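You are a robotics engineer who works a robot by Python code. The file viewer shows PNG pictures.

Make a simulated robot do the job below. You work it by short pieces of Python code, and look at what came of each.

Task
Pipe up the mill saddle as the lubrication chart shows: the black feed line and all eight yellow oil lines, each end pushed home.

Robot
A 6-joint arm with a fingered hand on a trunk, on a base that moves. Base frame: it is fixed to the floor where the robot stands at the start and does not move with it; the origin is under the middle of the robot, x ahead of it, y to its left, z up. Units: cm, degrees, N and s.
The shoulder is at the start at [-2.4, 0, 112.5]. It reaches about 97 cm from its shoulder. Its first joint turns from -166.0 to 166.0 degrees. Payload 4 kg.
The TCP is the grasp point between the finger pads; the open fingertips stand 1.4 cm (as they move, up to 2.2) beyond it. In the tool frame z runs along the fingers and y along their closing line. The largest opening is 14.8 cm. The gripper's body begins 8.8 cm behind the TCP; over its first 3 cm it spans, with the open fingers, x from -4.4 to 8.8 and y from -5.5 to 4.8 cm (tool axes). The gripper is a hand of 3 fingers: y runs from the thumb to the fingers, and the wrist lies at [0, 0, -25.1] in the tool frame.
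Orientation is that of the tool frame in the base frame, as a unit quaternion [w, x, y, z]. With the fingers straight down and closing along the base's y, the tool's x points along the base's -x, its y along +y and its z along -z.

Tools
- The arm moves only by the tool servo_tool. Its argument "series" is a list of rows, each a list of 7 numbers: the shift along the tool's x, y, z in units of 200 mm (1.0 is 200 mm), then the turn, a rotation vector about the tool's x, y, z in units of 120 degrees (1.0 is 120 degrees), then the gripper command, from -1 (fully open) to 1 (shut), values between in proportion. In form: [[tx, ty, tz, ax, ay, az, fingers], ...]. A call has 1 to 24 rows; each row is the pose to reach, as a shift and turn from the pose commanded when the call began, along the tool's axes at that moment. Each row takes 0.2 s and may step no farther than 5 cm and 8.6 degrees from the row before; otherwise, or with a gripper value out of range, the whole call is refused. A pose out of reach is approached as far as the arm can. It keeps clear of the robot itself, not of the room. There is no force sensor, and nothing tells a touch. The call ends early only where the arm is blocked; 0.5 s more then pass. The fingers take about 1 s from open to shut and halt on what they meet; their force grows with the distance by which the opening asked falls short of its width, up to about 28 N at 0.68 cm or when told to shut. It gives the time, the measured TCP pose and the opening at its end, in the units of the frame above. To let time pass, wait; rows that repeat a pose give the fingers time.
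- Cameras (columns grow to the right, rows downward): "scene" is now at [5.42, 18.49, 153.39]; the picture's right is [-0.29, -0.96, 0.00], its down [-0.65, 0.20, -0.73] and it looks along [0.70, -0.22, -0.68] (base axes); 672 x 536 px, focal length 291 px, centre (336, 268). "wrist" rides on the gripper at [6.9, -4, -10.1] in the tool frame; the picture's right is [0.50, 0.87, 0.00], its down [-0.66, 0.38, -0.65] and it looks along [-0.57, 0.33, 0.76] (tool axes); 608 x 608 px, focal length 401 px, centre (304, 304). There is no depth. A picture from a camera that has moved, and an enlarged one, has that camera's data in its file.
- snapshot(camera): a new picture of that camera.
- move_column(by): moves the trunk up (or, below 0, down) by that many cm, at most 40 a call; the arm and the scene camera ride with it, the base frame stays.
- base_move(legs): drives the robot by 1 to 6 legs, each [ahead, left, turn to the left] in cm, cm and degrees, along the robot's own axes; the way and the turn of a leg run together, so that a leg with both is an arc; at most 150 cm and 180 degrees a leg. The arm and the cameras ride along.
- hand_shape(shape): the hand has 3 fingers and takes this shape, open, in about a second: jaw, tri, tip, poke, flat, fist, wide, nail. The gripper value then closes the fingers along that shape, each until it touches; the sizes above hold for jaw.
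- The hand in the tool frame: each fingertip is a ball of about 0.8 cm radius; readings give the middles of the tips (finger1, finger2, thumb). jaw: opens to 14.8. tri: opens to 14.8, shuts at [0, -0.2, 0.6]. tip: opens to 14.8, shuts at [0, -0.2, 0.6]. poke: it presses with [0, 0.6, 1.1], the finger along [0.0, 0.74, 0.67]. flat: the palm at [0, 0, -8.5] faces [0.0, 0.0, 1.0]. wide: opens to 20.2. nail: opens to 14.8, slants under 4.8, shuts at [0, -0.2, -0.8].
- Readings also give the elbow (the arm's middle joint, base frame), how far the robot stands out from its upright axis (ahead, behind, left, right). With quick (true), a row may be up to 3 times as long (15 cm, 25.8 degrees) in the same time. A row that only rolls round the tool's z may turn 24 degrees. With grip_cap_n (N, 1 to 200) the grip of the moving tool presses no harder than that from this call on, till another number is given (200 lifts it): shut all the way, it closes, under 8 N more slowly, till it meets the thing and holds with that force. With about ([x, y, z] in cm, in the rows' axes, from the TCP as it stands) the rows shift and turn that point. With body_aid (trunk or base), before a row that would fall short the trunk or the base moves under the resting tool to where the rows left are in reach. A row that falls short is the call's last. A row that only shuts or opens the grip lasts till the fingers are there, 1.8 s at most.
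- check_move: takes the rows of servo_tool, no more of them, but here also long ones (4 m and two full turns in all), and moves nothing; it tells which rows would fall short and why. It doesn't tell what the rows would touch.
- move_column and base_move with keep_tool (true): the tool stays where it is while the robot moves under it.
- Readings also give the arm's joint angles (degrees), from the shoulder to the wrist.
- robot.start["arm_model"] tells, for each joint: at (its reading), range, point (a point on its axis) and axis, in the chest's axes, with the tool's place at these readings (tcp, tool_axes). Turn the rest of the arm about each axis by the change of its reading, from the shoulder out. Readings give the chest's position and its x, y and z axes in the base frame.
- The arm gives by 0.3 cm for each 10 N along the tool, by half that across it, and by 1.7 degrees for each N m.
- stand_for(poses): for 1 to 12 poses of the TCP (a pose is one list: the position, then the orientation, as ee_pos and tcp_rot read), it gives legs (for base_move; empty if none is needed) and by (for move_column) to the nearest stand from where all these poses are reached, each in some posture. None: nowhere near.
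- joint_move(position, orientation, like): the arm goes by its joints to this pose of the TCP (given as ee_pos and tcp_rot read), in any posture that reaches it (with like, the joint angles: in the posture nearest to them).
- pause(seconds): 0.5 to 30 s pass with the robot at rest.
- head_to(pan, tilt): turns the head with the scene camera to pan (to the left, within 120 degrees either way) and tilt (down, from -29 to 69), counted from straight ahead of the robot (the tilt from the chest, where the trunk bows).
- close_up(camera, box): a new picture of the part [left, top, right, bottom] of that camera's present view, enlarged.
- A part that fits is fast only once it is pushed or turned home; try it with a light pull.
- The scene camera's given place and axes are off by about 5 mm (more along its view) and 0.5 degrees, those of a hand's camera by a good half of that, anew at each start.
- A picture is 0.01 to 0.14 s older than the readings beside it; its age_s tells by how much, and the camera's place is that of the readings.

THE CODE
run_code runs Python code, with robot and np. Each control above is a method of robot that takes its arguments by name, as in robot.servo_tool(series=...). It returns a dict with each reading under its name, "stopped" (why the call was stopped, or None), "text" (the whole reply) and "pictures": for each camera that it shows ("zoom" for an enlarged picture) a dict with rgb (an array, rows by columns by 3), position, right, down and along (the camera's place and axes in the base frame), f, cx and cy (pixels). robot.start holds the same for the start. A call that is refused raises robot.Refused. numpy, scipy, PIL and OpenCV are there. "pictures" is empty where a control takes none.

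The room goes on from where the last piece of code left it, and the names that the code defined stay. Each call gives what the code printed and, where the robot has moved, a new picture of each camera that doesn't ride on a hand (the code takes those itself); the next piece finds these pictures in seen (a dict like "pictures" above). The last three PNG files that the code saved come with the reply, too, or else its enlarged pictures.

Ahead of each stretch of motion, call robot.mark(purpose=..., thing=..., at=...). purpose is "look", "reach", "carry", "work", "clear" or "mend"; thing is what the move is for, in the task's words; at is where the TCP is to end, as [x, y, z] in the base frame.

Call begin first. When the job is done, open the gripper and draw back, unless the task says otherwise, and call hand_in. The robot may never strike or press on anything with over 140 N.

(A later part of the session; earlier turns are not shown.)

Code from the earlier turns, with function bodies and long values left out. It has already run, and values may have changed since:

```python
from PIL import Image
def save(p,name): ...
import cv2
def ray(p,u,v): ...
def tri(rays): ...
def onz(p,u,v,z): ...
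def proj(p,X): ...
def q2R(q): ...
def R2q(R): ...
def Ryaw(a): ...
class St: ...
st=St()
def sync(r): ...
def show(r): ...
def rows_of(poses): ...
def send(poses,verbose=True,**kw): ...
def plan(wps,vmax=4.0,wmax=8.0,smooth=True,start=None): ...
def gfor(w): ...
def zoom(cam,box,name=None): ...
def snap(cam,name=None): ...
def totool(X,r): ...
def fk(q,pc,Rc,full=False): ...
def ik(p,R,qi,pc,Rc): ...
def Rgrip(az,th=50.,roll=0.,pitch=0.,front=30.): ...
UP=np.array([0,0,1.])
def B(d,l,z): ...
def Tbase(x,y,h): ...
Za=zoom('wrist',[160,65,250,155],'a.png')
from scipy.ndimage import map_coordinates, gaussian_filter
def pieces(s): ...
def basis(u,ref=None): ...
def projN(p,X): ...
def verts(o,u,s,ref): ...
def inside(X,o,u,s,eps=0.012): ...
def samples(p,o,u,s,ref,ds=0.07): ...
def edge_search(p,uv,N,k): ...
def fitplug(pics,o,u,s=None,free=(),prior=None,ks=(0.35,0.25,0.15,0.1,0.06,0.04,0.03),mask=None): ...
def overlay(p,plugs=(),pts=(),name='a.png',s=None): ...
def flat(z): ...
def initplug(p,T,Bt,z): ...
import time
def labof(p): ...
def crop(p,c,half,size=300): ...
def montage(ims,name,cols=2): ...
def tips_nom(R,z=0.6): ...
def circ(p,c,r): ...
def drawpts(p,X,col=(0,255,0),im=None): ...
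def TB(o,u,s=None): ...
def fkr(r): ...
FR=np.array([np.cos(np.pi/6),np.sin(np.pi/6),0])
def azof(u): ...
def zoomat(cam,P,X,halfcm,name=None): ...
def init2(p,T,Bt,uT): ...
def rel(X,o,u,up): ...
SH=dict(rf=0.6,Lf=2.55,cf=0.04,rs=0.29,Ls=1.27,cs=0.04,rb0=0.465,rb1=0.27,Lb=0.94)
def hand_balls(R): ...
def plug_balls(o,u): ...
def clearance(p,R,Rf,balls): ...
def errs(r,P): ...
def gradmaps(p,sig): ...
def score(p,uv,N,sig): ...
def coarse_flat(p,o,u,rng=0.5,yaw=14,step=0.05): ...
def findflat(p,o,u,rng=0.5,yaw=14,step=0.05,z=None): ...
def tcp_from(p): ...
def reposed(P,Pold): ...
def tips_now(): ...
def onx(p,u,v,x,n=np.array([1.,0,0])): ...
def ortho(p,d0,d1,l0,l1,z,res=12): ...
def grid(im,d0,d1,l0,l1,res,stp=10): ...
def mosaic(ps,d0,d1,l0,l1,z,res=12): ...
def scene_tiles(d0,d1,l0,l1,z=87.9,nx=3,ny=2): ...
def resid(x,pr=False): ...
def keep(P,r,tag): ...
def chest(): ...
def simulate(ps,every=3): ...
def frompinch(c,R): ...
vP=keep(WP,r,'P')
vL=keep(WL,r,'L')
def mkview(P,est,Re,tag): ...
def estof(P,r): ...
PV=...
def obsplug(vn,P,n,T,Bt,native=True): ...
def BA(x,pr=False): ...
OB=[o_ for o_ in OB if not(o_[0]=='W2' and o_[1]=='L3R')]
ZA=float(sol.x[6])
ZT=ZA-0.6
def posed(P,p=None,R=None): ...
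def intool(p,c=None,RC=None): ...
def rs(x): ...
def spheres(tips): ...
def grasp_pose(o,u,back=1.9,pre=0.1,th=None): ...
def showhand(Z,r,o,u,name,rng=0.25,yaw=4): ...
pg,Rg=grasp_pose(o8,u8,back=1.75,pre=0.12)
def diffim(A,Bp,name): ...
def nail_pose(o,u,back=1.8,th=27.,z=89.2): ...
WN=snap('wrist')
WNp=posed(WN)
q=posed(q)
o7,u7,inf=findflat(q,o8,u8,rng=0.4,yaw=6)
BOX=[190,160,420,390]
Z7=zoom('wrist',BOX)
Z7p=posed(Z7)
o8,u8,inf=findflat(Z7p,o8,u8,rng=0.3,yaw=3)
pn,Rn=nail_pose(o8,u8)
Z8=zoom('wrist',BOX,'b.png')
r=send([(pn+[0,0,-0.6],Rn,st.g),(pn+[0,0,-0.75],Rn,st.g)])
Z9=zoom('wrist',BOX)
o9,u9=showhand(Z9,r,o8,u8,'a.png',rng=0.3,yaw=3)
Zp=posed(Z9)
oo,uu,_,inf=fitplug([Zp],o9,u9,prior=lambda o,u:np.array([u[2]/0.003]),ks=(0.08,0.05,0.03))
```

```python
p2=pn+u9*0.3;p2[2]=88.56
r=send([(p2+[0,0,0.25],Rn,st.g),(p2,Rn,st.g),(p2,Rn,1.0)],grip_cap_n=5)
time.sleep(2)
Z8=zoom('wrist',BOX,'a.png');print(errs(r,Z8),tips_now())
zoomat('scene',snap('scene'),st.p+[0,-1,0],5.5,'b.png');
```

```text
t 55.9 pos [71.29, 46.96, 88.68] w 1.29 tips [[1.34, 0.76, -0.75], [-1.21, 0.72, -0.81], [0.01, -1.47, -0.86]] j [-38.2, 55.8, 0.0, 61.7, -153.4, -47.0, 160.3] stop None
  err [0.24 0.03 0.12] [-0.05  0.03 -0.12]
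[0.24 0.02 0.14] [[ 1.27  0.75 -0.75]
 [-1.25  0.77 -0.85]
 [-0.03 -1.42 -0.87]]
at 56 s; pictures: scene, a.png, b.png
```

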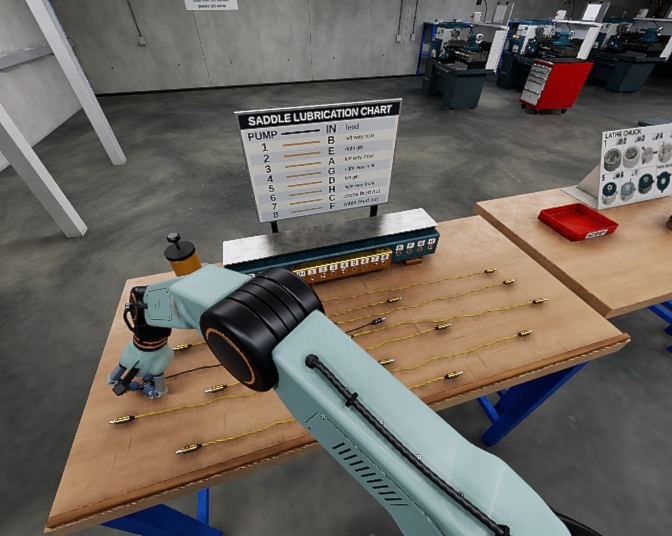

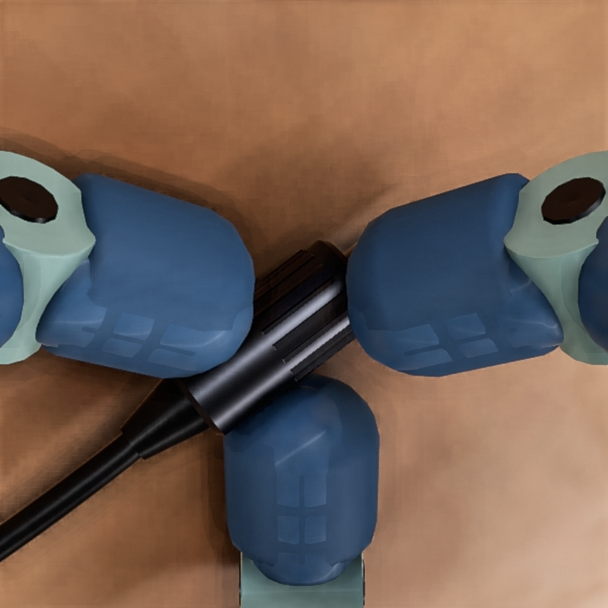

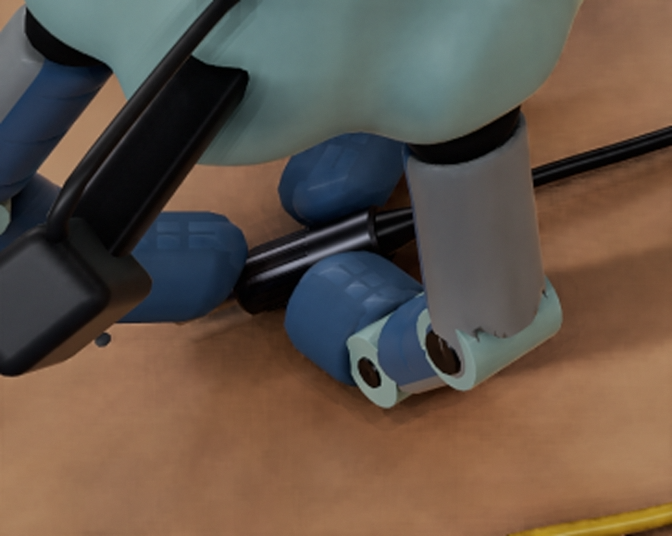

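```python
robot.mark(purpose='carry',thing='black feed line to port PUMP',at=B(82,44.5,95).tolist())
r=send([(p2+[0,0,z],Rn,1.0) for z in(0.8,1.6,2.4)])
Z9=zoom('wrist',BOX,'a.png');print(errs(r,Z9),tips_now())
zoomat('scene',snap('scene'),st.p+[0,-1,-1],5.5,'b.png');
```

```text
t 57.0 pos [71.26, 46.76, 90.95] w 1.34 tips [[1.06, 0.65, -0.87], [-1.21, 0.72, -0.81], [0.01, -1.47, -0.86]] j [-38.2, 53.6, 0.0, 62.0, -154.1, -48.6, 161.4] stop None
  err [ 0.21 -0.17 -0.01] [-0.05  0.03 -0.12]
[ 0.27 -0.18  0.05] [[ 1.09  0.62 -0.98]
 [-1.25  0.77 -0.85]
 [-0.03 -1.42 -0.87]]
at 57 s; pictures: scene, a.png, b.png
```

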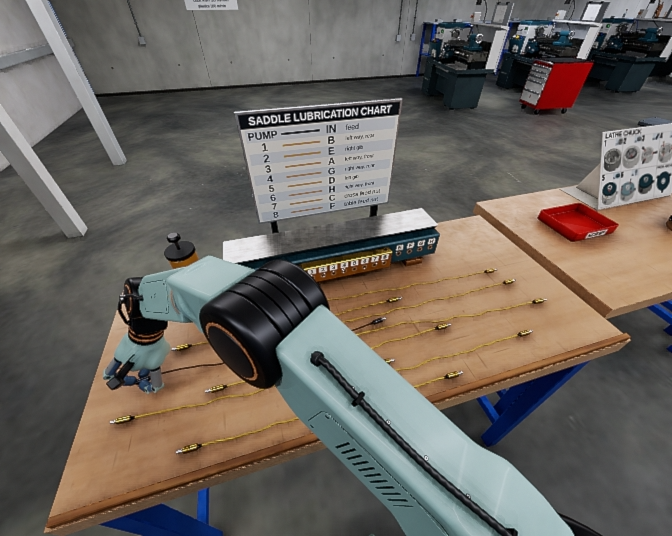

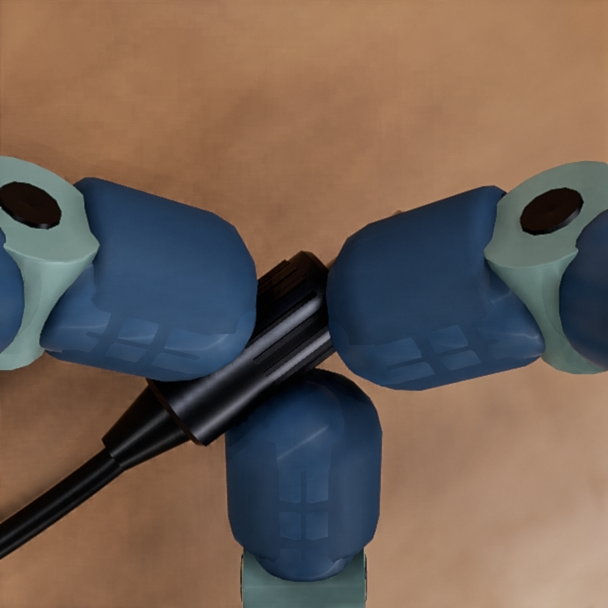

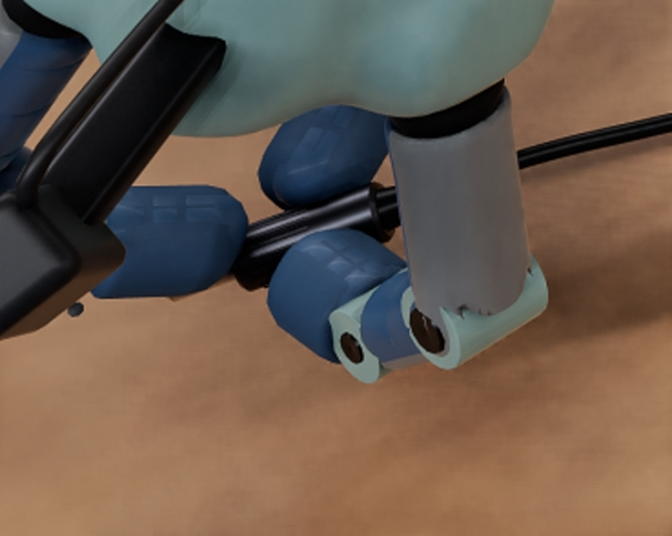

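```python
Z9t=intool(Z9);Z9t['dropblue']=True
uT=Rn.inv().apply(u9);upT=Rn.inv().apply(UP)
o_=Rn.inv().apply(o9-u9*0.25+[0,0,-0.15]-p2)
def handfit(Zt,o,u,prior=None,ks=(0.3,0.2,0.12,0.08,0.05,0.03)):
    return fitplug([Zt],o,u,prior=prior,ks=ks)
oh,uh,_,inf=handfit(Z9t,o_,uT,lambda o,u:np.r_[(u-uT)/0.1,(o-o_)/0.3])
print(oh,uh,inf,'theta',np.degrees(np.arcsin(uh[2])));print(rel([[1.07,.64,-.92],[-1.23,.75,-.83],[-.01,-1.45,-.86]],oh,uh,upT))
overlay(Z9t,[(oh,uh)],name='a.png')
zoomat('scene',snap('scene'),st.p+[0,-8,-1],14,'b.png');snap('wrist','c.png');
```

```text
[-0.13  0.36  0.98] [0.74 0.46 0.49] {'n': 199, 'good': 58, 'rms': 0.007116047647542556} theta 29.6237502527528
[[ 0.07  0.36  2.24]
 [-1.53 -0.94  1.2 ]
 [-1.66  1.57  1.2 ]]
at 57 s; pictures: a.png, b.png, c.png
```

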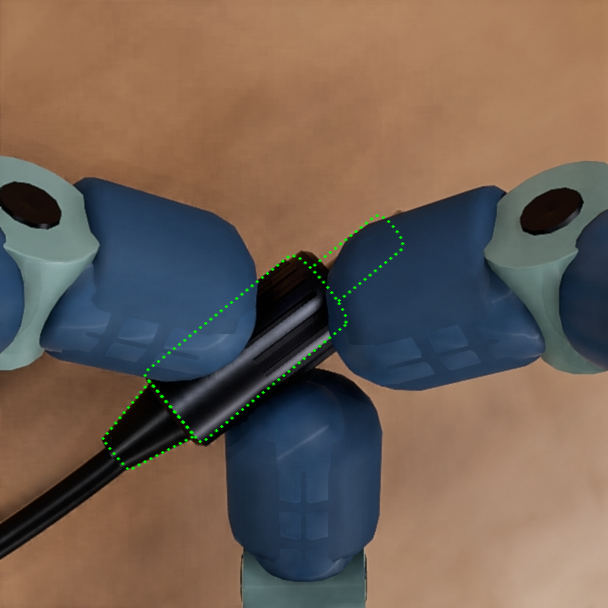

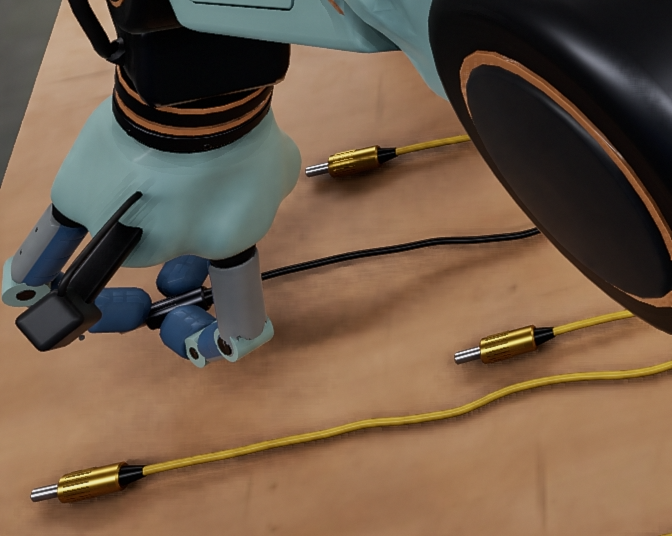

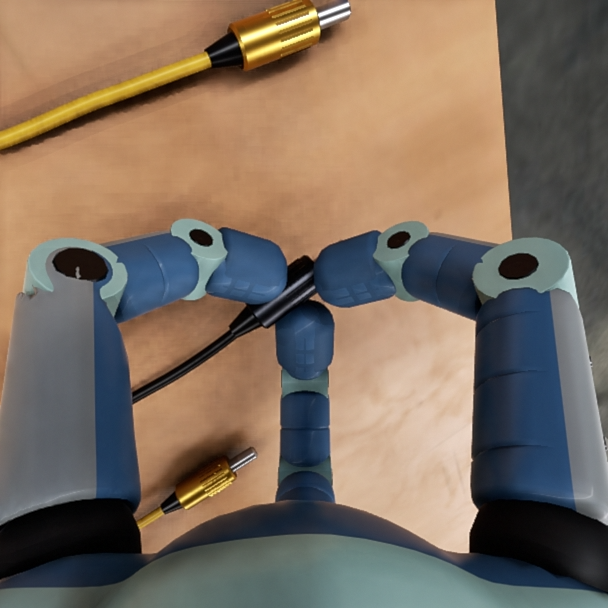

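```python
SL=np.array([-0.5,0.866,0])
def thetaof(u): return np.degrees(np.arctan2(u[2],u@FR))
def inhand(th,yaw,back,w,s,zc=-0.85,fc=-0.73):
    """plug pose in the tool frame from pitch, yaw, pinch distance behind the front, axis depth under the pinch, side offset"""
    t=np.radians(th);u=FR*np.cos(t)+np.array([0,0,np.sin(t)]);up=FR*np.sin(t)-np.array([0,0,np.cos(t)])
    y=np.radians(yaw);u=u*np.cos(y)+SL*np.sin(y)
    return fc*FR+[0,0,zc]+SL*s-up*w+u*back,u
def handpar(o,u,zc=-0.85,fc=-0.73):
    c=fc*FR+[0,0,zc];back=(o-c)@u;a=o-u*back-c;t=np.radians(thetaof(u));up=FR*np.sin(t)-np.array([0,0,np.cos(t)])
    return np.array([thetaof(u),np.degrees(np.arcsin(u@SL)),back,-a@up,a@SL])
def findhand(Zt,s0=0.,ths=np.arange(20,75,3.),yaws=(-8,-4,0,4,8),backs=np.arange(1.0,2.6,0.07),ws=np.arange(-0.2,0.8,0.05),sig_s=0.04,vis=None):
    best=(-9,)
    for th in ths:
        for y in yaws:
            o0,u=inhand(th,y,1.8,0.25,s0);I,J,Wt,N,X=samples(Zt,o0,u,SH,np.array([0.1,0.2,1.]) if th<45 else np.array([1,-1,0.]),0.1)
            t=np.radians(th);up=FR*np.sin(t)-np.array([0,0,np.cos(t)])
            Bk,Ww=[a.ravel() for a in np.meshgrid(backs,ws)];D=np.outer(Bk-1.8,u)-np.outer(Ww-0.25,up)
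            uv=projN(Zt,X[None]+D[:,None]);s=score2(Zt,uv,N,3.0);i=s.argmax()
            if s[i]>best[0]: best=(s[i],o0+D[i],u)
    s,o,u=best
    o,u,_,inf=fitplug([Zt],o,u,prior=lambda o,u:np.array([(handpar(o,u)[4]-s0)/sig_s*3]),ks=(0.06,0.04,0.03),mask=notfinger);inf['score']=round(float(s),3)
    return o,u,inf
def fingermask(p):
    if 'fm' not in p:
        a=np.asarray(p['rgb']).astype(float)+4;m=(a[...,2]>a[...,0]*1.45)&(a[...,1]>a[...,0]*1.15)&(a[...,2]>a[...,1]*1.1)
        m=cv2.morphologyEx(m.astype(np.uint8),cv2.MORPH_OPEN,np.ones((5,5),np.uint8));p['fm']=cv2.dilate(m,np.ones((9,9),np.uint8))>0
    return p['fm']
def notfinger(p,X):
    uv=projN(p,X);m=fingermask(p);return ~m[np.clip(uv[:,1].astype(int),0,m.shape[0]-1),np.clip(uv[:,0].astype(int),0,m.shape[1]-1)]
def score2(p,uv,N,sig):
    key=('gm',sig)
    if key not in p:
        c2,s2=gradmaps(p,0.5);m=~fingermask(p);p[key]=(gaussian_filter(c2*m,sig),gaussian_filter(s2*m,sig))
    c2,s2=p[key];H,Wd=c2.shape
    x=np.clip(np.round(uv[...,0]-.5).astype(int),0,Wd-1);y=np.clip(np.round(uv[...,1]-.5).astype(int),0,H-1)
    return (c2[y,x]*(N[:,0]**2-N[:,1]**2)+s2[y,x]*2*N[:,0]*N[:,1]).mean(-1)
oh,uh,inf=findhand(Z9t,ths=np.arange(20,45,2.));print(handpar(oh,uh),inf);overlay(Z9t,[(oh,uh)],name='a.png')
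Image.fromarray((np.clip(np.asarray(Z9['rgb'])/255.,0,1)**0.5*255*(1-0.3*fingermask(Z9t)[...,None])).astype(np.uint8)).save('b.png')
```

```text
[28.53  3.87  1.61  0.79  0.  ] {'n': 201, 'good': 53, 'rms': 0.007092019578181065, 'score': 0.204}
at 57 s; pictures: a.png, b.png
```

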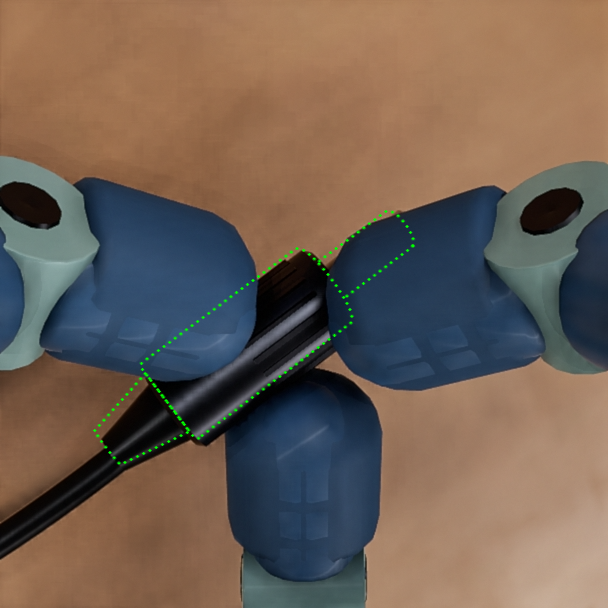

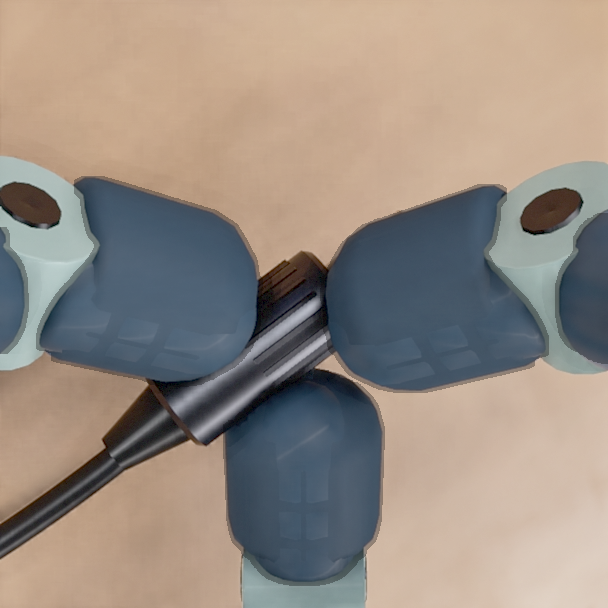

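```python
def chroma(p):
    a=gaussian_filter(np.asarray(p['rgb']).astype(np.float32),(0.8,0.8,0))+3
    return np.log(a[...,0]/a[...,1]),np.log(a[...,1]/a[...,2]),np.log(a[...,1])
ims=[]
for P in (Z9,Za,vL['Z']['L3L']):
    c1,c2,l=chroma(P)
    ims.append(np.clip(np.dstack([c1*300+40,c2*200+40,l*40]),0,255).astype(np.uint8)[::1,::1])
    H=c1.shape[0];print([(round(float(c1[y,x]),2),round(float(c2[y,x]),2),round(float(l[y,x]),2)) for x,y in[(30,30),(500,560),(180,330),(200,470),(300,200)]])
montage(ims,'a.png',3)
```

```text
[(0.31, 0.33, 4.82), (0.18, 0.17, 5.02), (-0.4, -0.33, 4.51), (0.31, 0.26, 4.65), (0.32, 0.31, 4.68)]
[(0.35, 0.31, 4.65), (0.26, 0.26, 4.93), (0.7, 1.75, 3.83), (0.52, 0.51, 3.0), (0.58, 0.43, 2.29)]
[(0.28, 0.25, 4.8), (0.28, 0.32, 4.95), (-0.01, -0.04, 3.66), (0.44, 0.45, 3.99), (0.24, 0.93, 4.92)]
at 57 s; pictures: a.png
```

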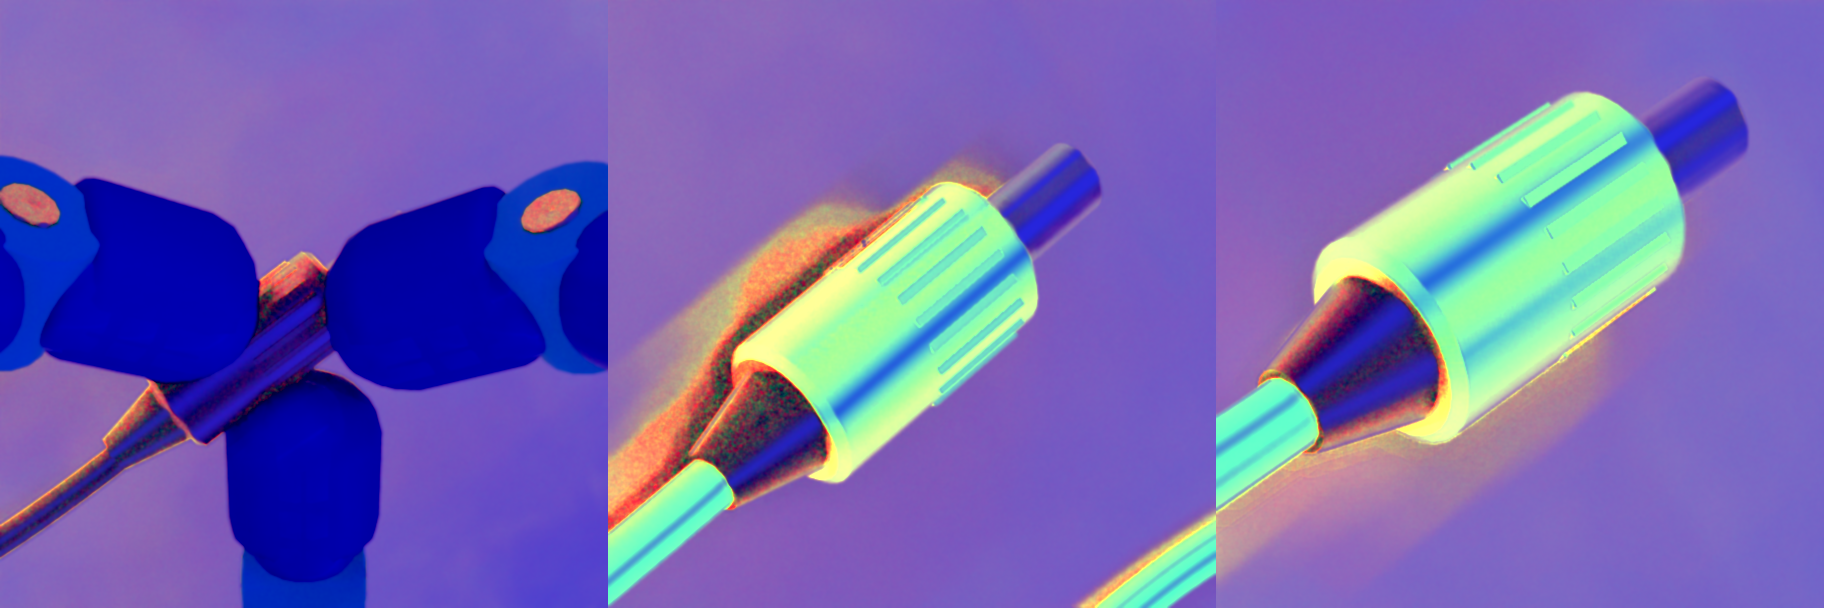

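```python
def lab0(p):
    L=cv2.cvtColor(np.asarray(p['rgb']).astype(np.float32)/255,cv2.COLOR_RGB2Lab);L[...,0]=np.where(L[...,0]>55,55+(L[...,0]-55)*0.35,L[...,0]);return L
def feat(p):
    m=p.get('mode','lab');key='F'+m
    if key not in p:
        L=lab0(p)
        if m!='lab':
            c1,c2,l=chroma(p);fm=cv2.erode(fingermask(p).astype(np.uint8),np.ones((7,7),np.uint8))>0
            k=np.ones((13,13),np.uint8)
            gold=np.clip((c2-0.42)/0.7,0,1)*np.clip((l-2.6)/0.7,0,1)
            neutral=np.clip((0.24-c1)/0.2,0,1)*np.clip((0.3-c2)/0.2,0,1)*~fm
            dark=np.clip((4.5-l)/1.3,0,1)*~fm
            if m=='black': L=np.dstack([60*cv2.morphologyEx(np.maximum(dark,neutral).astype(np.float32),cv2.MORPH_CLOSE,k),0*l,0.12*L[...,0]])
            else: L=np.dstack([60*cv2.morphologyEx(gold.astype(np.float32),cv2.MORPH_CLOSE,k),40*cv2.morphologyEx(np.maximum(dark*(1-gold),neutral).astype(np.float32),cv2.MORPH_CLOSE,k),0.15*L[...,0]])
        p[key]=L.astype(np.float32)
    return p[key]
def labof(p):
    key='S'+p.get('mode','lab')
    if key not in p: p[key]=gaussian_filter(feat(p),(0.7,0.7,0))
    return p[key]
def gradmaps(p,sig):
    key=('g',p.get('mode','lab'),round(sig,1))
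    if key not in p:
        L=feat(p)
        gx=np.stack([gaussian_filter(L[...,c],1.0,order=(0,1)) for c in range(3)],-1);gy=np.stack([gaussian_filter(L[...,c],1.0,order=(1,0)) for c in range(3)],-1)
        xx,yy,xy=(gx*gx).sum(-1),(gy*gy).sum(-1),(gx*gy).sum(-1);m=np.sqrt(xx+yy)+1e-6;w=np.clip((m-0.5)/(2.0 if p.get('mode','lab')=='lab' else 5.0),0,1)
        p[key]=(gaussian_filter((xx-yy)/m**2*w,sig).astype(np.float32),gaussian_filter(2*xy/m**2*w,sig).astype(np.float32))
    return p[key]
def clean(P,mode,**kw):
    q={k:P[k] for k in('rgb','position','right','down','along','f','cx','cy')};q['mode']=mode;q['dropblue']=False;q.update(kw);return q
Z9t=clean(intool(Z9),'black')
oh,uh,inf=findhand(Z9t,ths=np.arange(20,45,2.));print(handpar(oh,uh),inf);overlay(Z9t,[(oh,uh)],name='a.png')
# plug size from two sharp brass views
for P,vn,n in[(Za,'W3','L8R'),(vL['Z']['L3L'],'L','L3L'),(vP['Z']['L9L'],'P','L9L'),(vP['Z']['L7L'],'P','L7L')]:
    q=clean(posed(P,*PV[vn]),'gold');ob=[o_ for o_ in OB if o_[0]==vn and o_[1]==n][0];o_,u_=initplug(q,ob[3],ob[4],ZA)
    o_,u_,s,inf=fitplug([q],o_,u_,free=('rf','Lf','rs','Ls','rb0','rb1','Lb','cf'),prior=flat(ZA),ks=(0.08,0.06,0.04,0.03,0.03));print({k:round(float(v),3) for k,v in s.items()},inf)
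    if n=='L3L': overlay(q,[(o_,u_)],name='b.png',s=s)
```

```text
[14.8  -5.    1.46  0.57 -0.01] {'n': 174, 'good': 30, 'rms': 0.0026741373025971787, 'score': 0.111}
len 4.728666386427167
{'rf': 0.624, 'Lf': 2.507, 'cf': 0.036, 'rs': 0.23, 'Ls': 1.339, 'cs': 0.04, 'rb0': 0.452, 'rb1': 0.257, 'Lb': 0.957} {'n': 185, 'good': 131, 'rms': 0.006171396638753468}
len 4.710984440689657
{'rf': 0.628, 'Lf': 2.445, 'cf': 0.015, 'rs': 0.24, 'Ls': 1.388, 'cs': 0.04, 'rb0': 0.456, 'rb1': 0.252, 'Lb': 0.978} {'n': 182, 'good': 132, 'rms': 0.005119567141879915}
len 4.770956933005009
{'rf': 0.64, 'Lf': 2.663, 'cf': 0.144, 'rs': 0.303, 'Ls': 1.238, 'cs': 0.04, 'rb0': 0.43, 'rb1': 0.251, 'Lb': 0.854} {'n': 161, 'good': 110, 'rms': 0.005020325034757114}
len 4.777395178731548
{'rf': 0.612, 'Lf': 2.698, 'cf': 0.111, 'rs': 0.303, 'Ls': 1.209, 'cs': 0.04, 'rb0': 0.426, 'rb1': 0.249, 'Lb': 0.839} {'n': 151, 'good': 113, 'rms': 0.004498999456907012}
at 57 s; pictures: a.png, b.png
```

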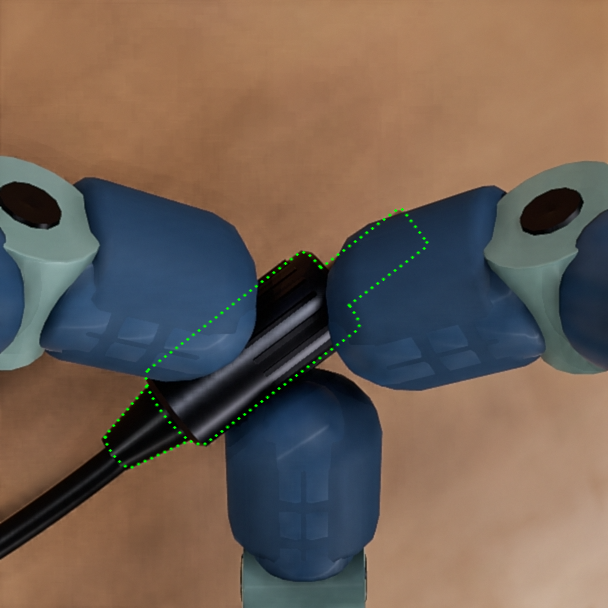

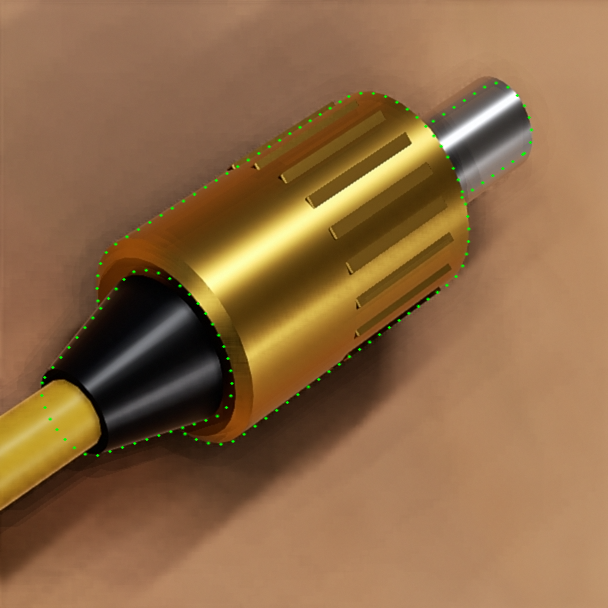

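```python
SH=dict(rf=0.615,Lf=2.6,cf=0.09,rs=0.3,Ls=1.27,cs=0.04,rb0=0.445,rb1=0.25,Lb=0.89)
robot.mark(purpose='mend',thing='black feed line, left end',at=p2.tolist())
r=send([(p2+[0,0,z],Rn,1.0) for z in(1.9,1.4,1.4)],grip_cap_n=16)
time.sleep(2)
Z10=zoom('wrist',BOX,'a.png');print(tips_now());diffim(Z9,Z10,'b.png')
```

```text
t 57.7 pos [71.14, 46.91, 90.01] w 1.25 tips [[1.04, 0.7, -0.95], [-1.21, 0.72, -0.81], [0.01, -1.47, -0.86]] j [-38.2, 54.4, 0.0, 62.2, -153.7, -47.8, 160.8] stop None
  err [ 0.09 -0.02  0.05] [-0.05  0.03 -0.12]
[[ 0.96  0.66 -1.02]
 [-1.25  0.77 -0.85]
 [-0.03 -1.42 -0.87]]
at 58 s; pictures: scene, a.png, b.png
```

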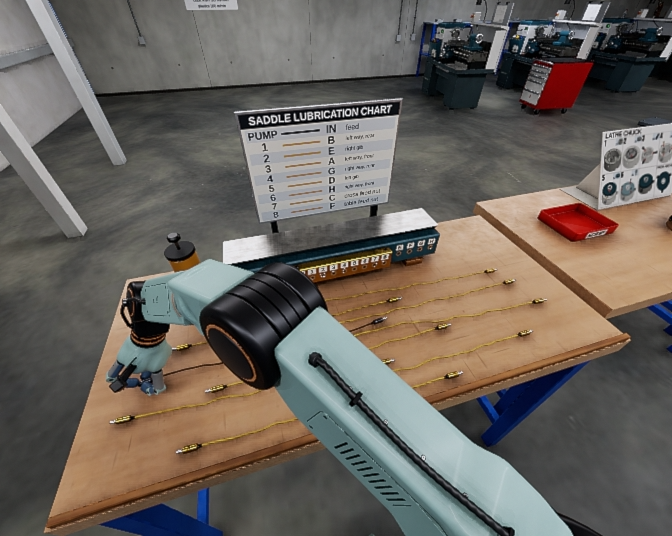

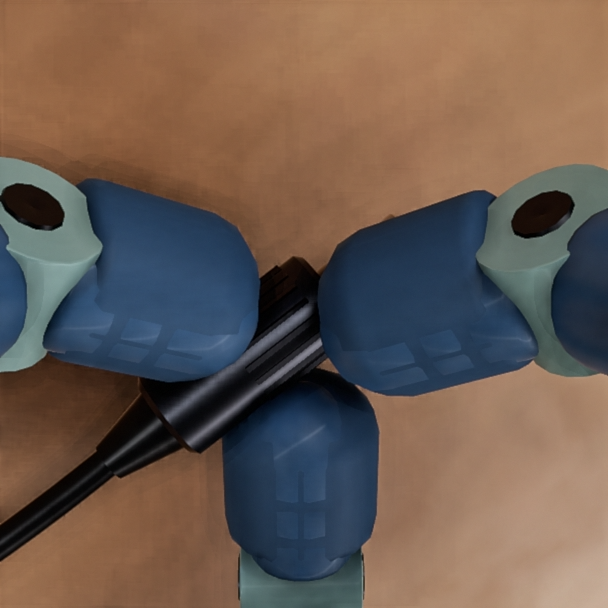

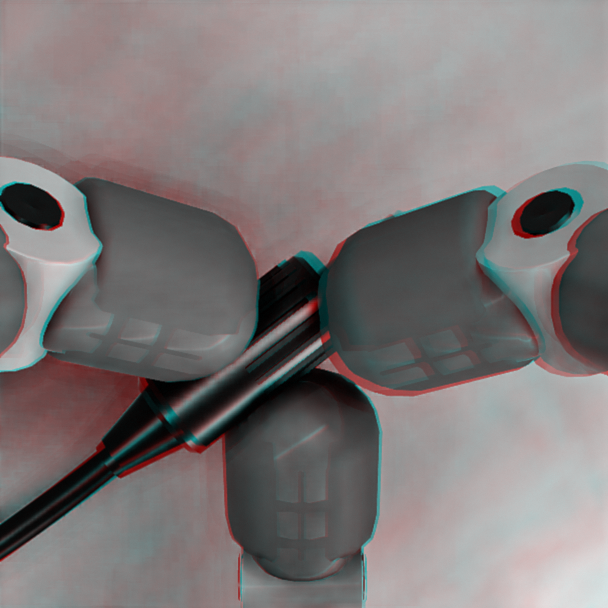

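```python
PN=-0.73*FR+np.array([0,0,-0.85])
def nail_pose(o,u,back=2.25,th=42.,h=1.0):
    """side-tip centres (closed) 'back' behind the ferrule's front and h over the bench"""
    R=Rgrip(azof(u),th);c=np.array(o)-np.array(u)*back;c[2]=ZT+h
    return c-R.apply(PN),R
oe=o9-u9*0.4
pn,Rn2=nail_pose(oe,u9)
robot.mark(purpose='mend',thing='black feed line, left end',at=pn.tolist())
r=send([(p2+[0,0,0.7],Rn,1.0),(p2+[0,0,0.3],Rn,1.0),(p2+[0,0,0.3],Rn,gfor(2.6))]+plan([(pn+[0,0,0.8],Rn2,gfor(2.6))],start=(p2+[0,0,0.3],Rn,gfor(2.6)),wmax=6),grip_cap_n=5)
Rn=Rn2
time.sleep(1.5);Z7=zoom('wrist',BOX);print(errs(r,Z7),tips_now())
Z7p=clean(posed(Z7),'lab');o8,u8,inf=findflat(Z7p,oe,u9,rng=0.5,yaw=6);print(o8,u8,inf);overlay(Z7p,[(o8,u8)],name='a.png')
```

```text
t 60.4 pos [71.2, 46.17, 89.76] w 2.6 tips [[1.83, 1.03, -0.86], [-1.77, 1.07, -0.79], [-0.05, -2.08, -0.87]] j [-32.9, 53.7, 0.0, 70.4, -127.6, -46.2, 133.7] stop None
  err [0.17 0.   0.06] [ 0.25 -0.13 -0.18]
[ 0.1  -0.06  0.15] [[ 1.73  1.06 -0.86]
 [-1.85  1.08 -0.82]
 [-0.03 -2.05 -0.95]]
[70.97 47.33 88.64] [-0.05  1.   -0.  ] {'n': 185, 'good': 92, 'rms': 0.006654783320336212, 'score': 0.38}
at 60 s; pictures: scene, a.png
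```

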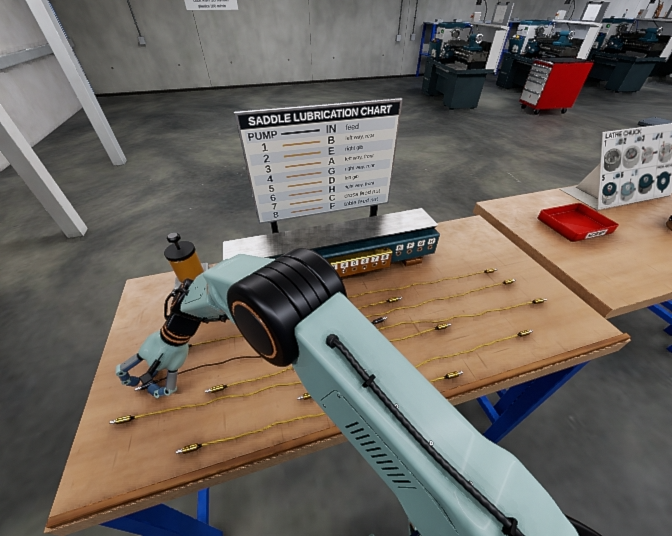

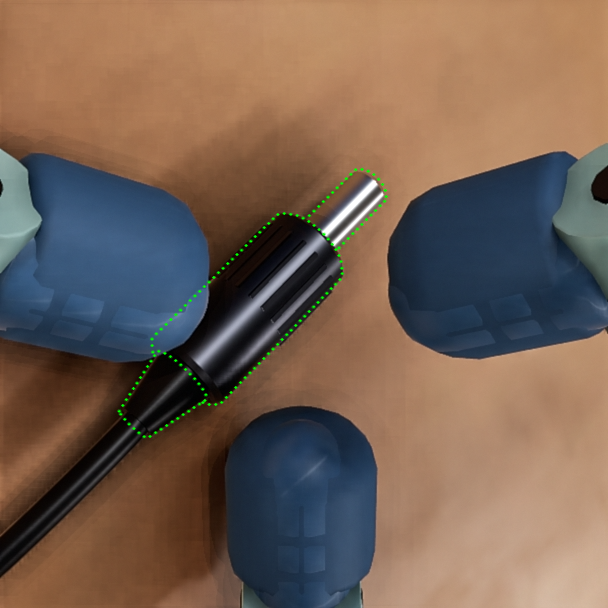

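```python
pn,Rn=nail_pose(o8,u8);print(pn)
r=send([(pn+[0,0,0.3],Rn,st.g),(pn,Rn,st.g)])
Z7=zoom('wrist',BOX);print(errs(r,Z7))
r=send([(pn,Rn,1.0)],grip_cap_n=5);time.sleep(2)
Z8=zoom('wrist',BOX,'a.png');print(errs(r,Z8),tips_now())
zoomat('scene',snap('scene'),st.p+[0,-1,0],5.5,'b.png');
```

```text
[71.03 46.2  88.9 ]
t 61.0 pos [71.03, 46.21, 89.13] w 2.62 tips [[1.83, 1.03, -0.86], [-1.77, 1.07, -0.79], [0.01, -2.01, -0.94]] j [-33.1, 53.8, 0.0, 71.5, -126.3, -44.3, 133.7] stop None
  err [0.   0.01 0.23] [-0.02  0.07  0.11]
[ 0.04 -0.04  0.29]
t 61.7 pos [71.06, 46.15, 88.94] w 1.26 tips [[1.2, 0.73, -0.7], [-1.29, 0.78, -0.68], [0.06, -1.45, -0.77]] j [-33.1, 53.9, 0.0, 71.5, -126.3, -44.2, 133.7] stop None
  err [ 0.03 -0.05  0.04] [0.11 0.04 0.03]
[ 0.06 -0.07  0.16] [[ 1.08  0.73 -0.85]
 [-1.23  0.82 -0.72]
 [-0.02 -1.39 -0.91]]
at 62 s; pictures: scene, a.png, b.png
```

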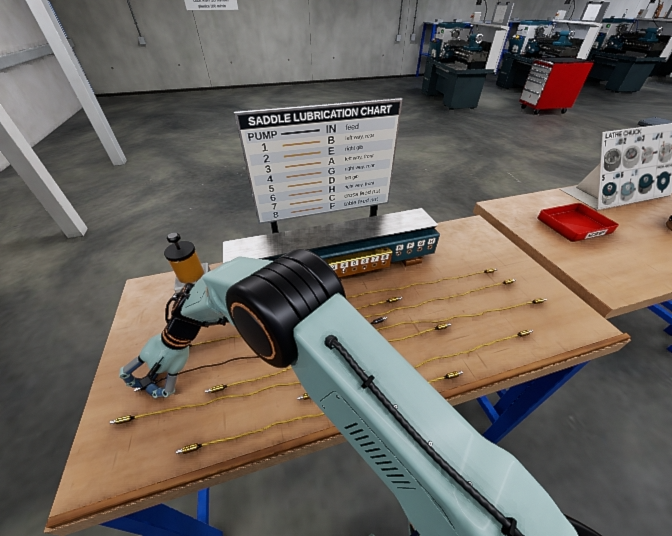

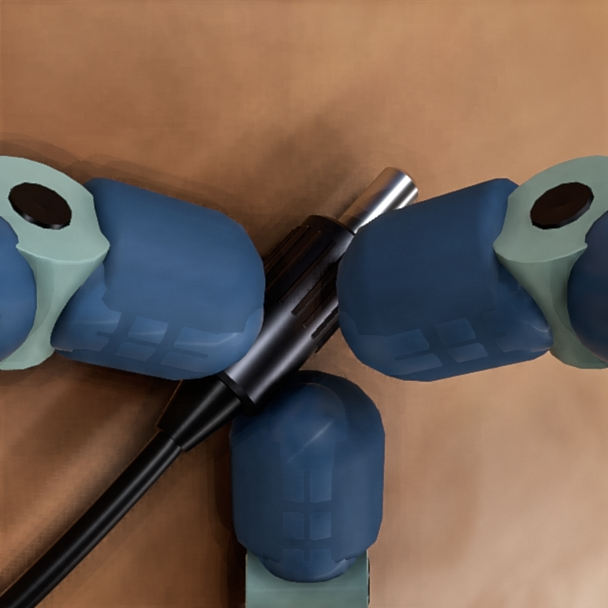

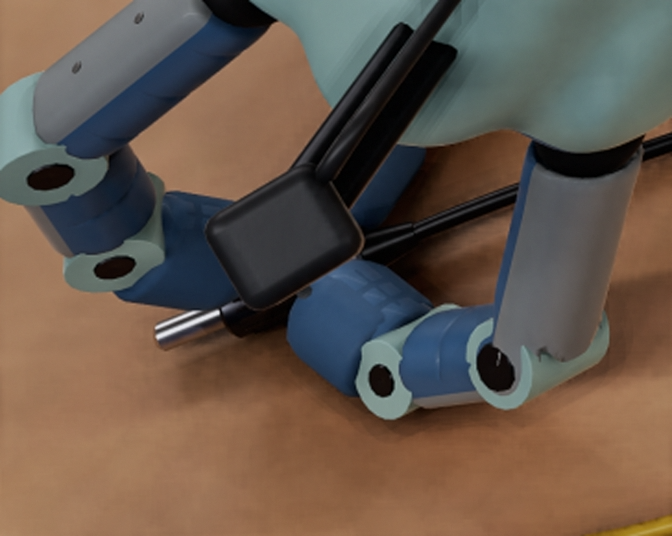

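```python
robot.mark(purpose='carry',thing='black feed line to port PUMP',at=B(82,44.5,95).tolist())
r=send([(pn+[0,0,z],Rn,1.0) for z in(0.8,1.6,2.4)])
time.sleep(1);Z9=zoom('wrist',BOX,'a.png');print(errs(r,Z9),tips_now())
zoomat('scene',snap('scene'),st.p+[0,-1,-1],5.5,'b.png');
```

```text
t 62.9 pos [71.1, 46.04, 91.31] w 0.01 tips [[0.49, 0.37, -0.69], [-0.76, 0.5, -0.79], [-0.04, -0.92, -0.7]] j [-33.1, 51.6, 0.0, 72.0, -127.5, -45.2, 135.5] stop None
  err [ 0.07 -0.16  0.01] [ 0.13 -0.16  0.12]
[ 0.13 -0.16  0.03] [[ 0.48  0.35 -0.81]
 [-0.84  0.59 -0.79]
 [-0.05 -0.8  -0.8 ]]
at 63 s; pictures: scene, a.png, b.png
```

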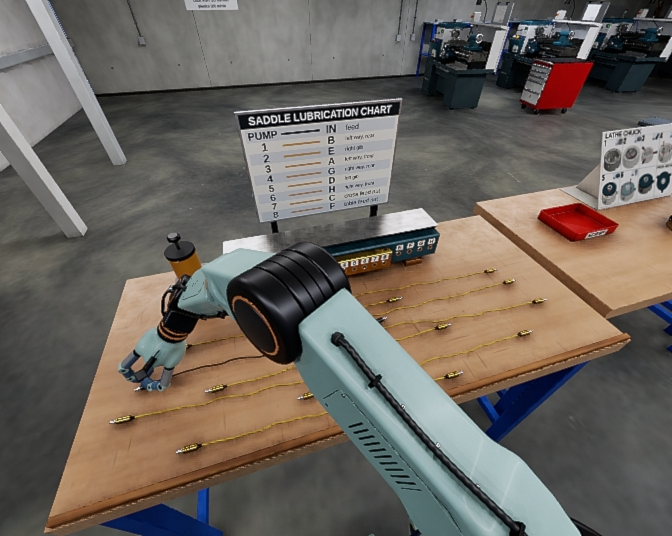

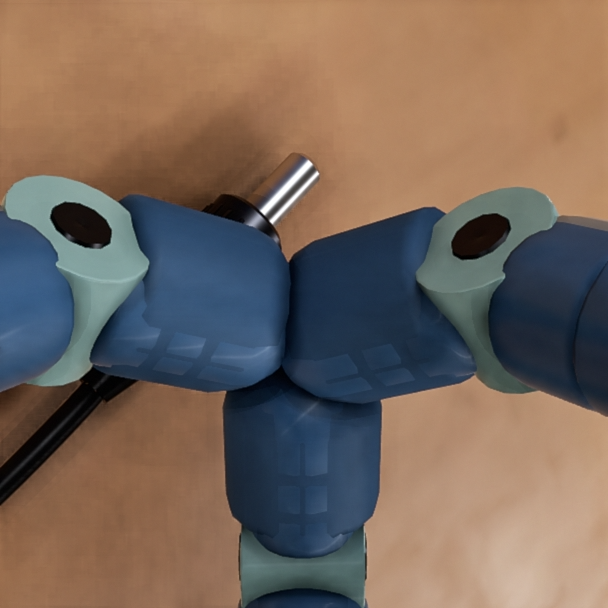

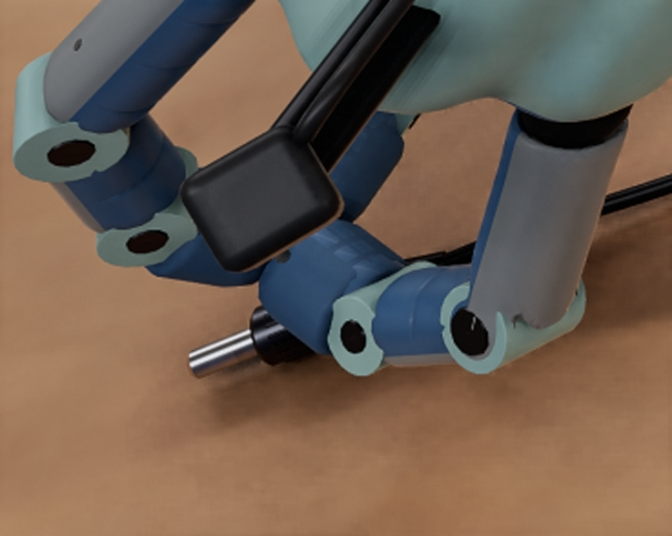

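```python
Z7b=clean(posed(Z7,pn+[0.04,-0.04,0.29],Rn),'lab');Z8p=clean(posed(Z8,pn+[0.06,-0.07,0.16],Rn),'lab');Z9p=clean(posed(Z9,st.p+[0.1,-0.12,0.03]),'lab')
ims=[]
for q in(Z7b,Z8p,Z9p):
    o_,u_,inf=findflat(q,o8+[0.08,-0.06,0],u8,rng=0.4,yaw=5);print(o_,azof(u_),inf);ims.append(overlay(q,[(o_,u_)],name=None))
    if q is Z8p: print(rel(pn+[0.06,-0.07,0.16]+Rn.apply([[1.14,.73,-.78],[-1.26,.8,-.7],[0.02,-1.42,-.84]]),o_,u_,UP))
oe,ue=o_,u_
montage(ims,'a.png',3)
```

```text
[71.1  47.33 88.65] 92.92721822631995 {'n': 185, 'good': 98, 'rms': 0.005937865768044749, 'score': 0.438}
[71.03 47.34 88.65] 91.59582137856505 {'n': 185, 'good': 53, 'rms': 0.008264609848322139, 'score': 0.218}
[[-0.73 -0.07  1.9 ]
 [-2.17 -1.37  0.48]
 [-2.32  1.19  0.58]]
[71.07 47.39 88.64] 93.37197795419222 {'n': 186, 'good': 64, 'rms': 0.005828640747955227, 'score': 0.285}
at 63 s; pictures: a.png
```

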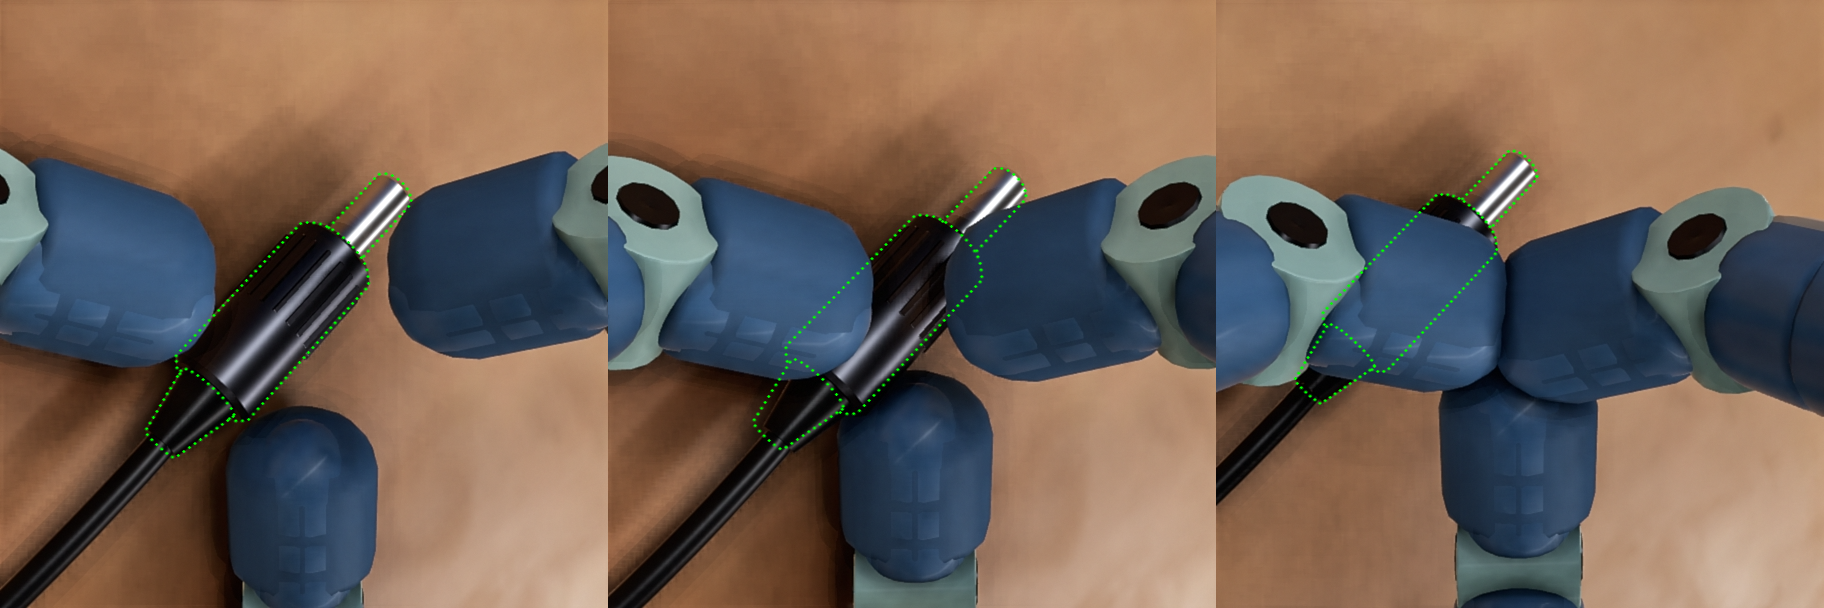

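```python
TH=58.
pg,Rg=grasp_pose(oe-[0.1,-0.12,0],ue,back=2.0,pre=0.12)
robot.mark(purpose='mend',thing='black feed line, left end',at=pg.tolist())
r=send(plan([(pg+[0,0,5.2],Rg,gfor(5))],vmax=2),grip_cap_n=200)
r=robot.hand_shape(shape='jaw');st.g=-1.;st.r=r
g=gfor(2.8)
r=send([(pg+[0,0,z],Rg,g) for z in(5.2,4.8,4.0,3.0,1.8,1.0,0.7)])
time.sleep(1);BOX=[200,150,400,350];Z7=zoom('wrist',BOX);print(errs(r,Z7),tips_now())
Z7p=clean(posed(Z7),'lab');o8,u8,inf=findflat(Z7p,oe,ue,rng=0.3,yaw=3);print(o8,u8,inf);overlay(Z7p,[(o8,u8)],name='a.png')
```

```text
t 64.7 pos [71.02, 45.33, 94.86] w 4.92 tips [[2.7, 1.76, -0.74], [-2.88, 1.71, -0.69], [0.02, -3.21, -0.68]] j [-28.6, 50.3, 0.0, 77.4, -106.7, -53.2, 116.0] stop None
  err [-0.07 -0.12 -0.05] [-0.19 -0.02 -0.25]
t 69.5 pos [71.03, 45.42, 90.39] w 2.88 tips [[1.83, 1.1, 0.48], [-1.94, 1.13, 0.65], [-0.09, -2.2, 0.57]] j [-28.3, 55.2, 0.0, 75.9, -104.4, -52.6, 111.9] stop None
  err [-0.06 -0.03 -0.02] [-0.19 -0.02 -0.25]
[ 0.01 -0.08  0.08] [[ 1.9   1.22  0.41]
 [-1.87  1.13  0.58]
 [-0.   -2.19  0.52]]
[70.99 47.37 88.64] [-0.05  1.   -0.  ] {'n': 179, 'good': 103, 'rms': 0.0060063551604781305, 'score': 0.413}
at 70 s; pictures: scene, a.png
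```

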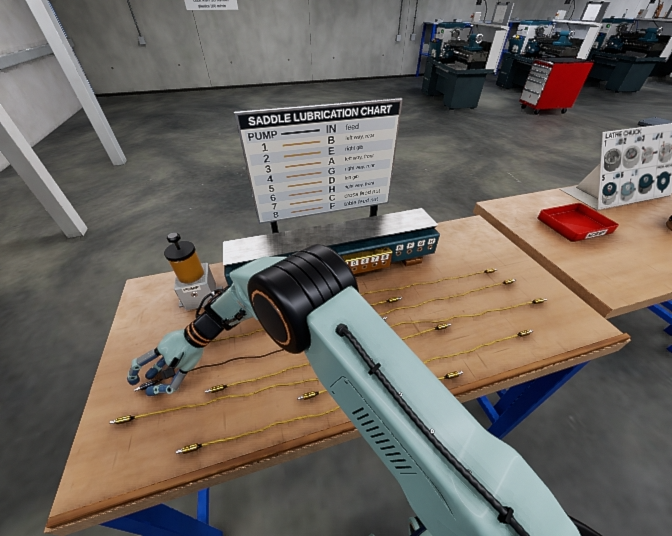

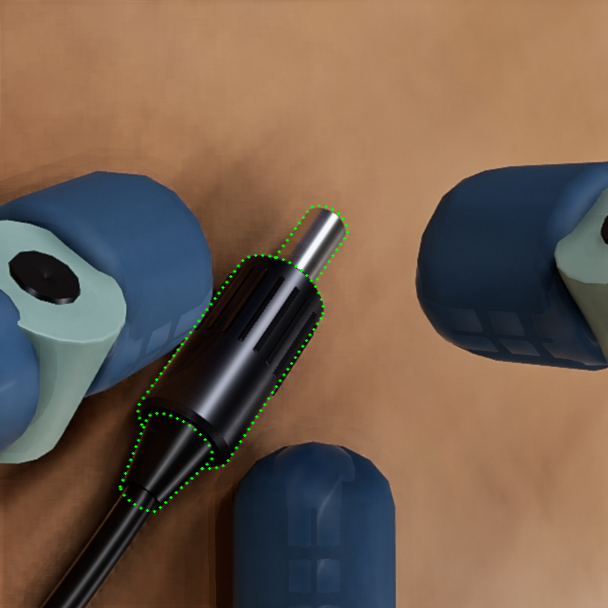

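```python
pg,Rg=grasp_pose(o8,u8,back=1.95,pre=0.17)
r=send([(pg+[0,0,0.25],Rg,st.g),(pg,Rg,st.g),(pg,Rg,gfor(1.1))],grip_cap_n=8)
time.sleep(2);Z8=zoom('wrist',BOX,'a.png');print(errs(r,Z8),tips_now())
```

```text
t 70.8 pos [71.21, 45.27, 89.76] w 1.52 tips [[1.32, 0.79, 0.54], [-1.3, 0.82, 0.54], [0.05, -1.36, 0.57]] j [-28.2, 56.1, 0.0, 75.4, -104.2, -52.6, 111.4] stop None
  err [ 0.11 -0.09  0.1 ] [-0.19 -0.02  0.05]
[ 0.14 -0.08  0.12] [[ 1.28  0.7   0.55]
 [-1.3   0.87  0.5 ]
 [-0.03 -1.4   0.45]]
at 71 s; pictures: scene, a.png
```

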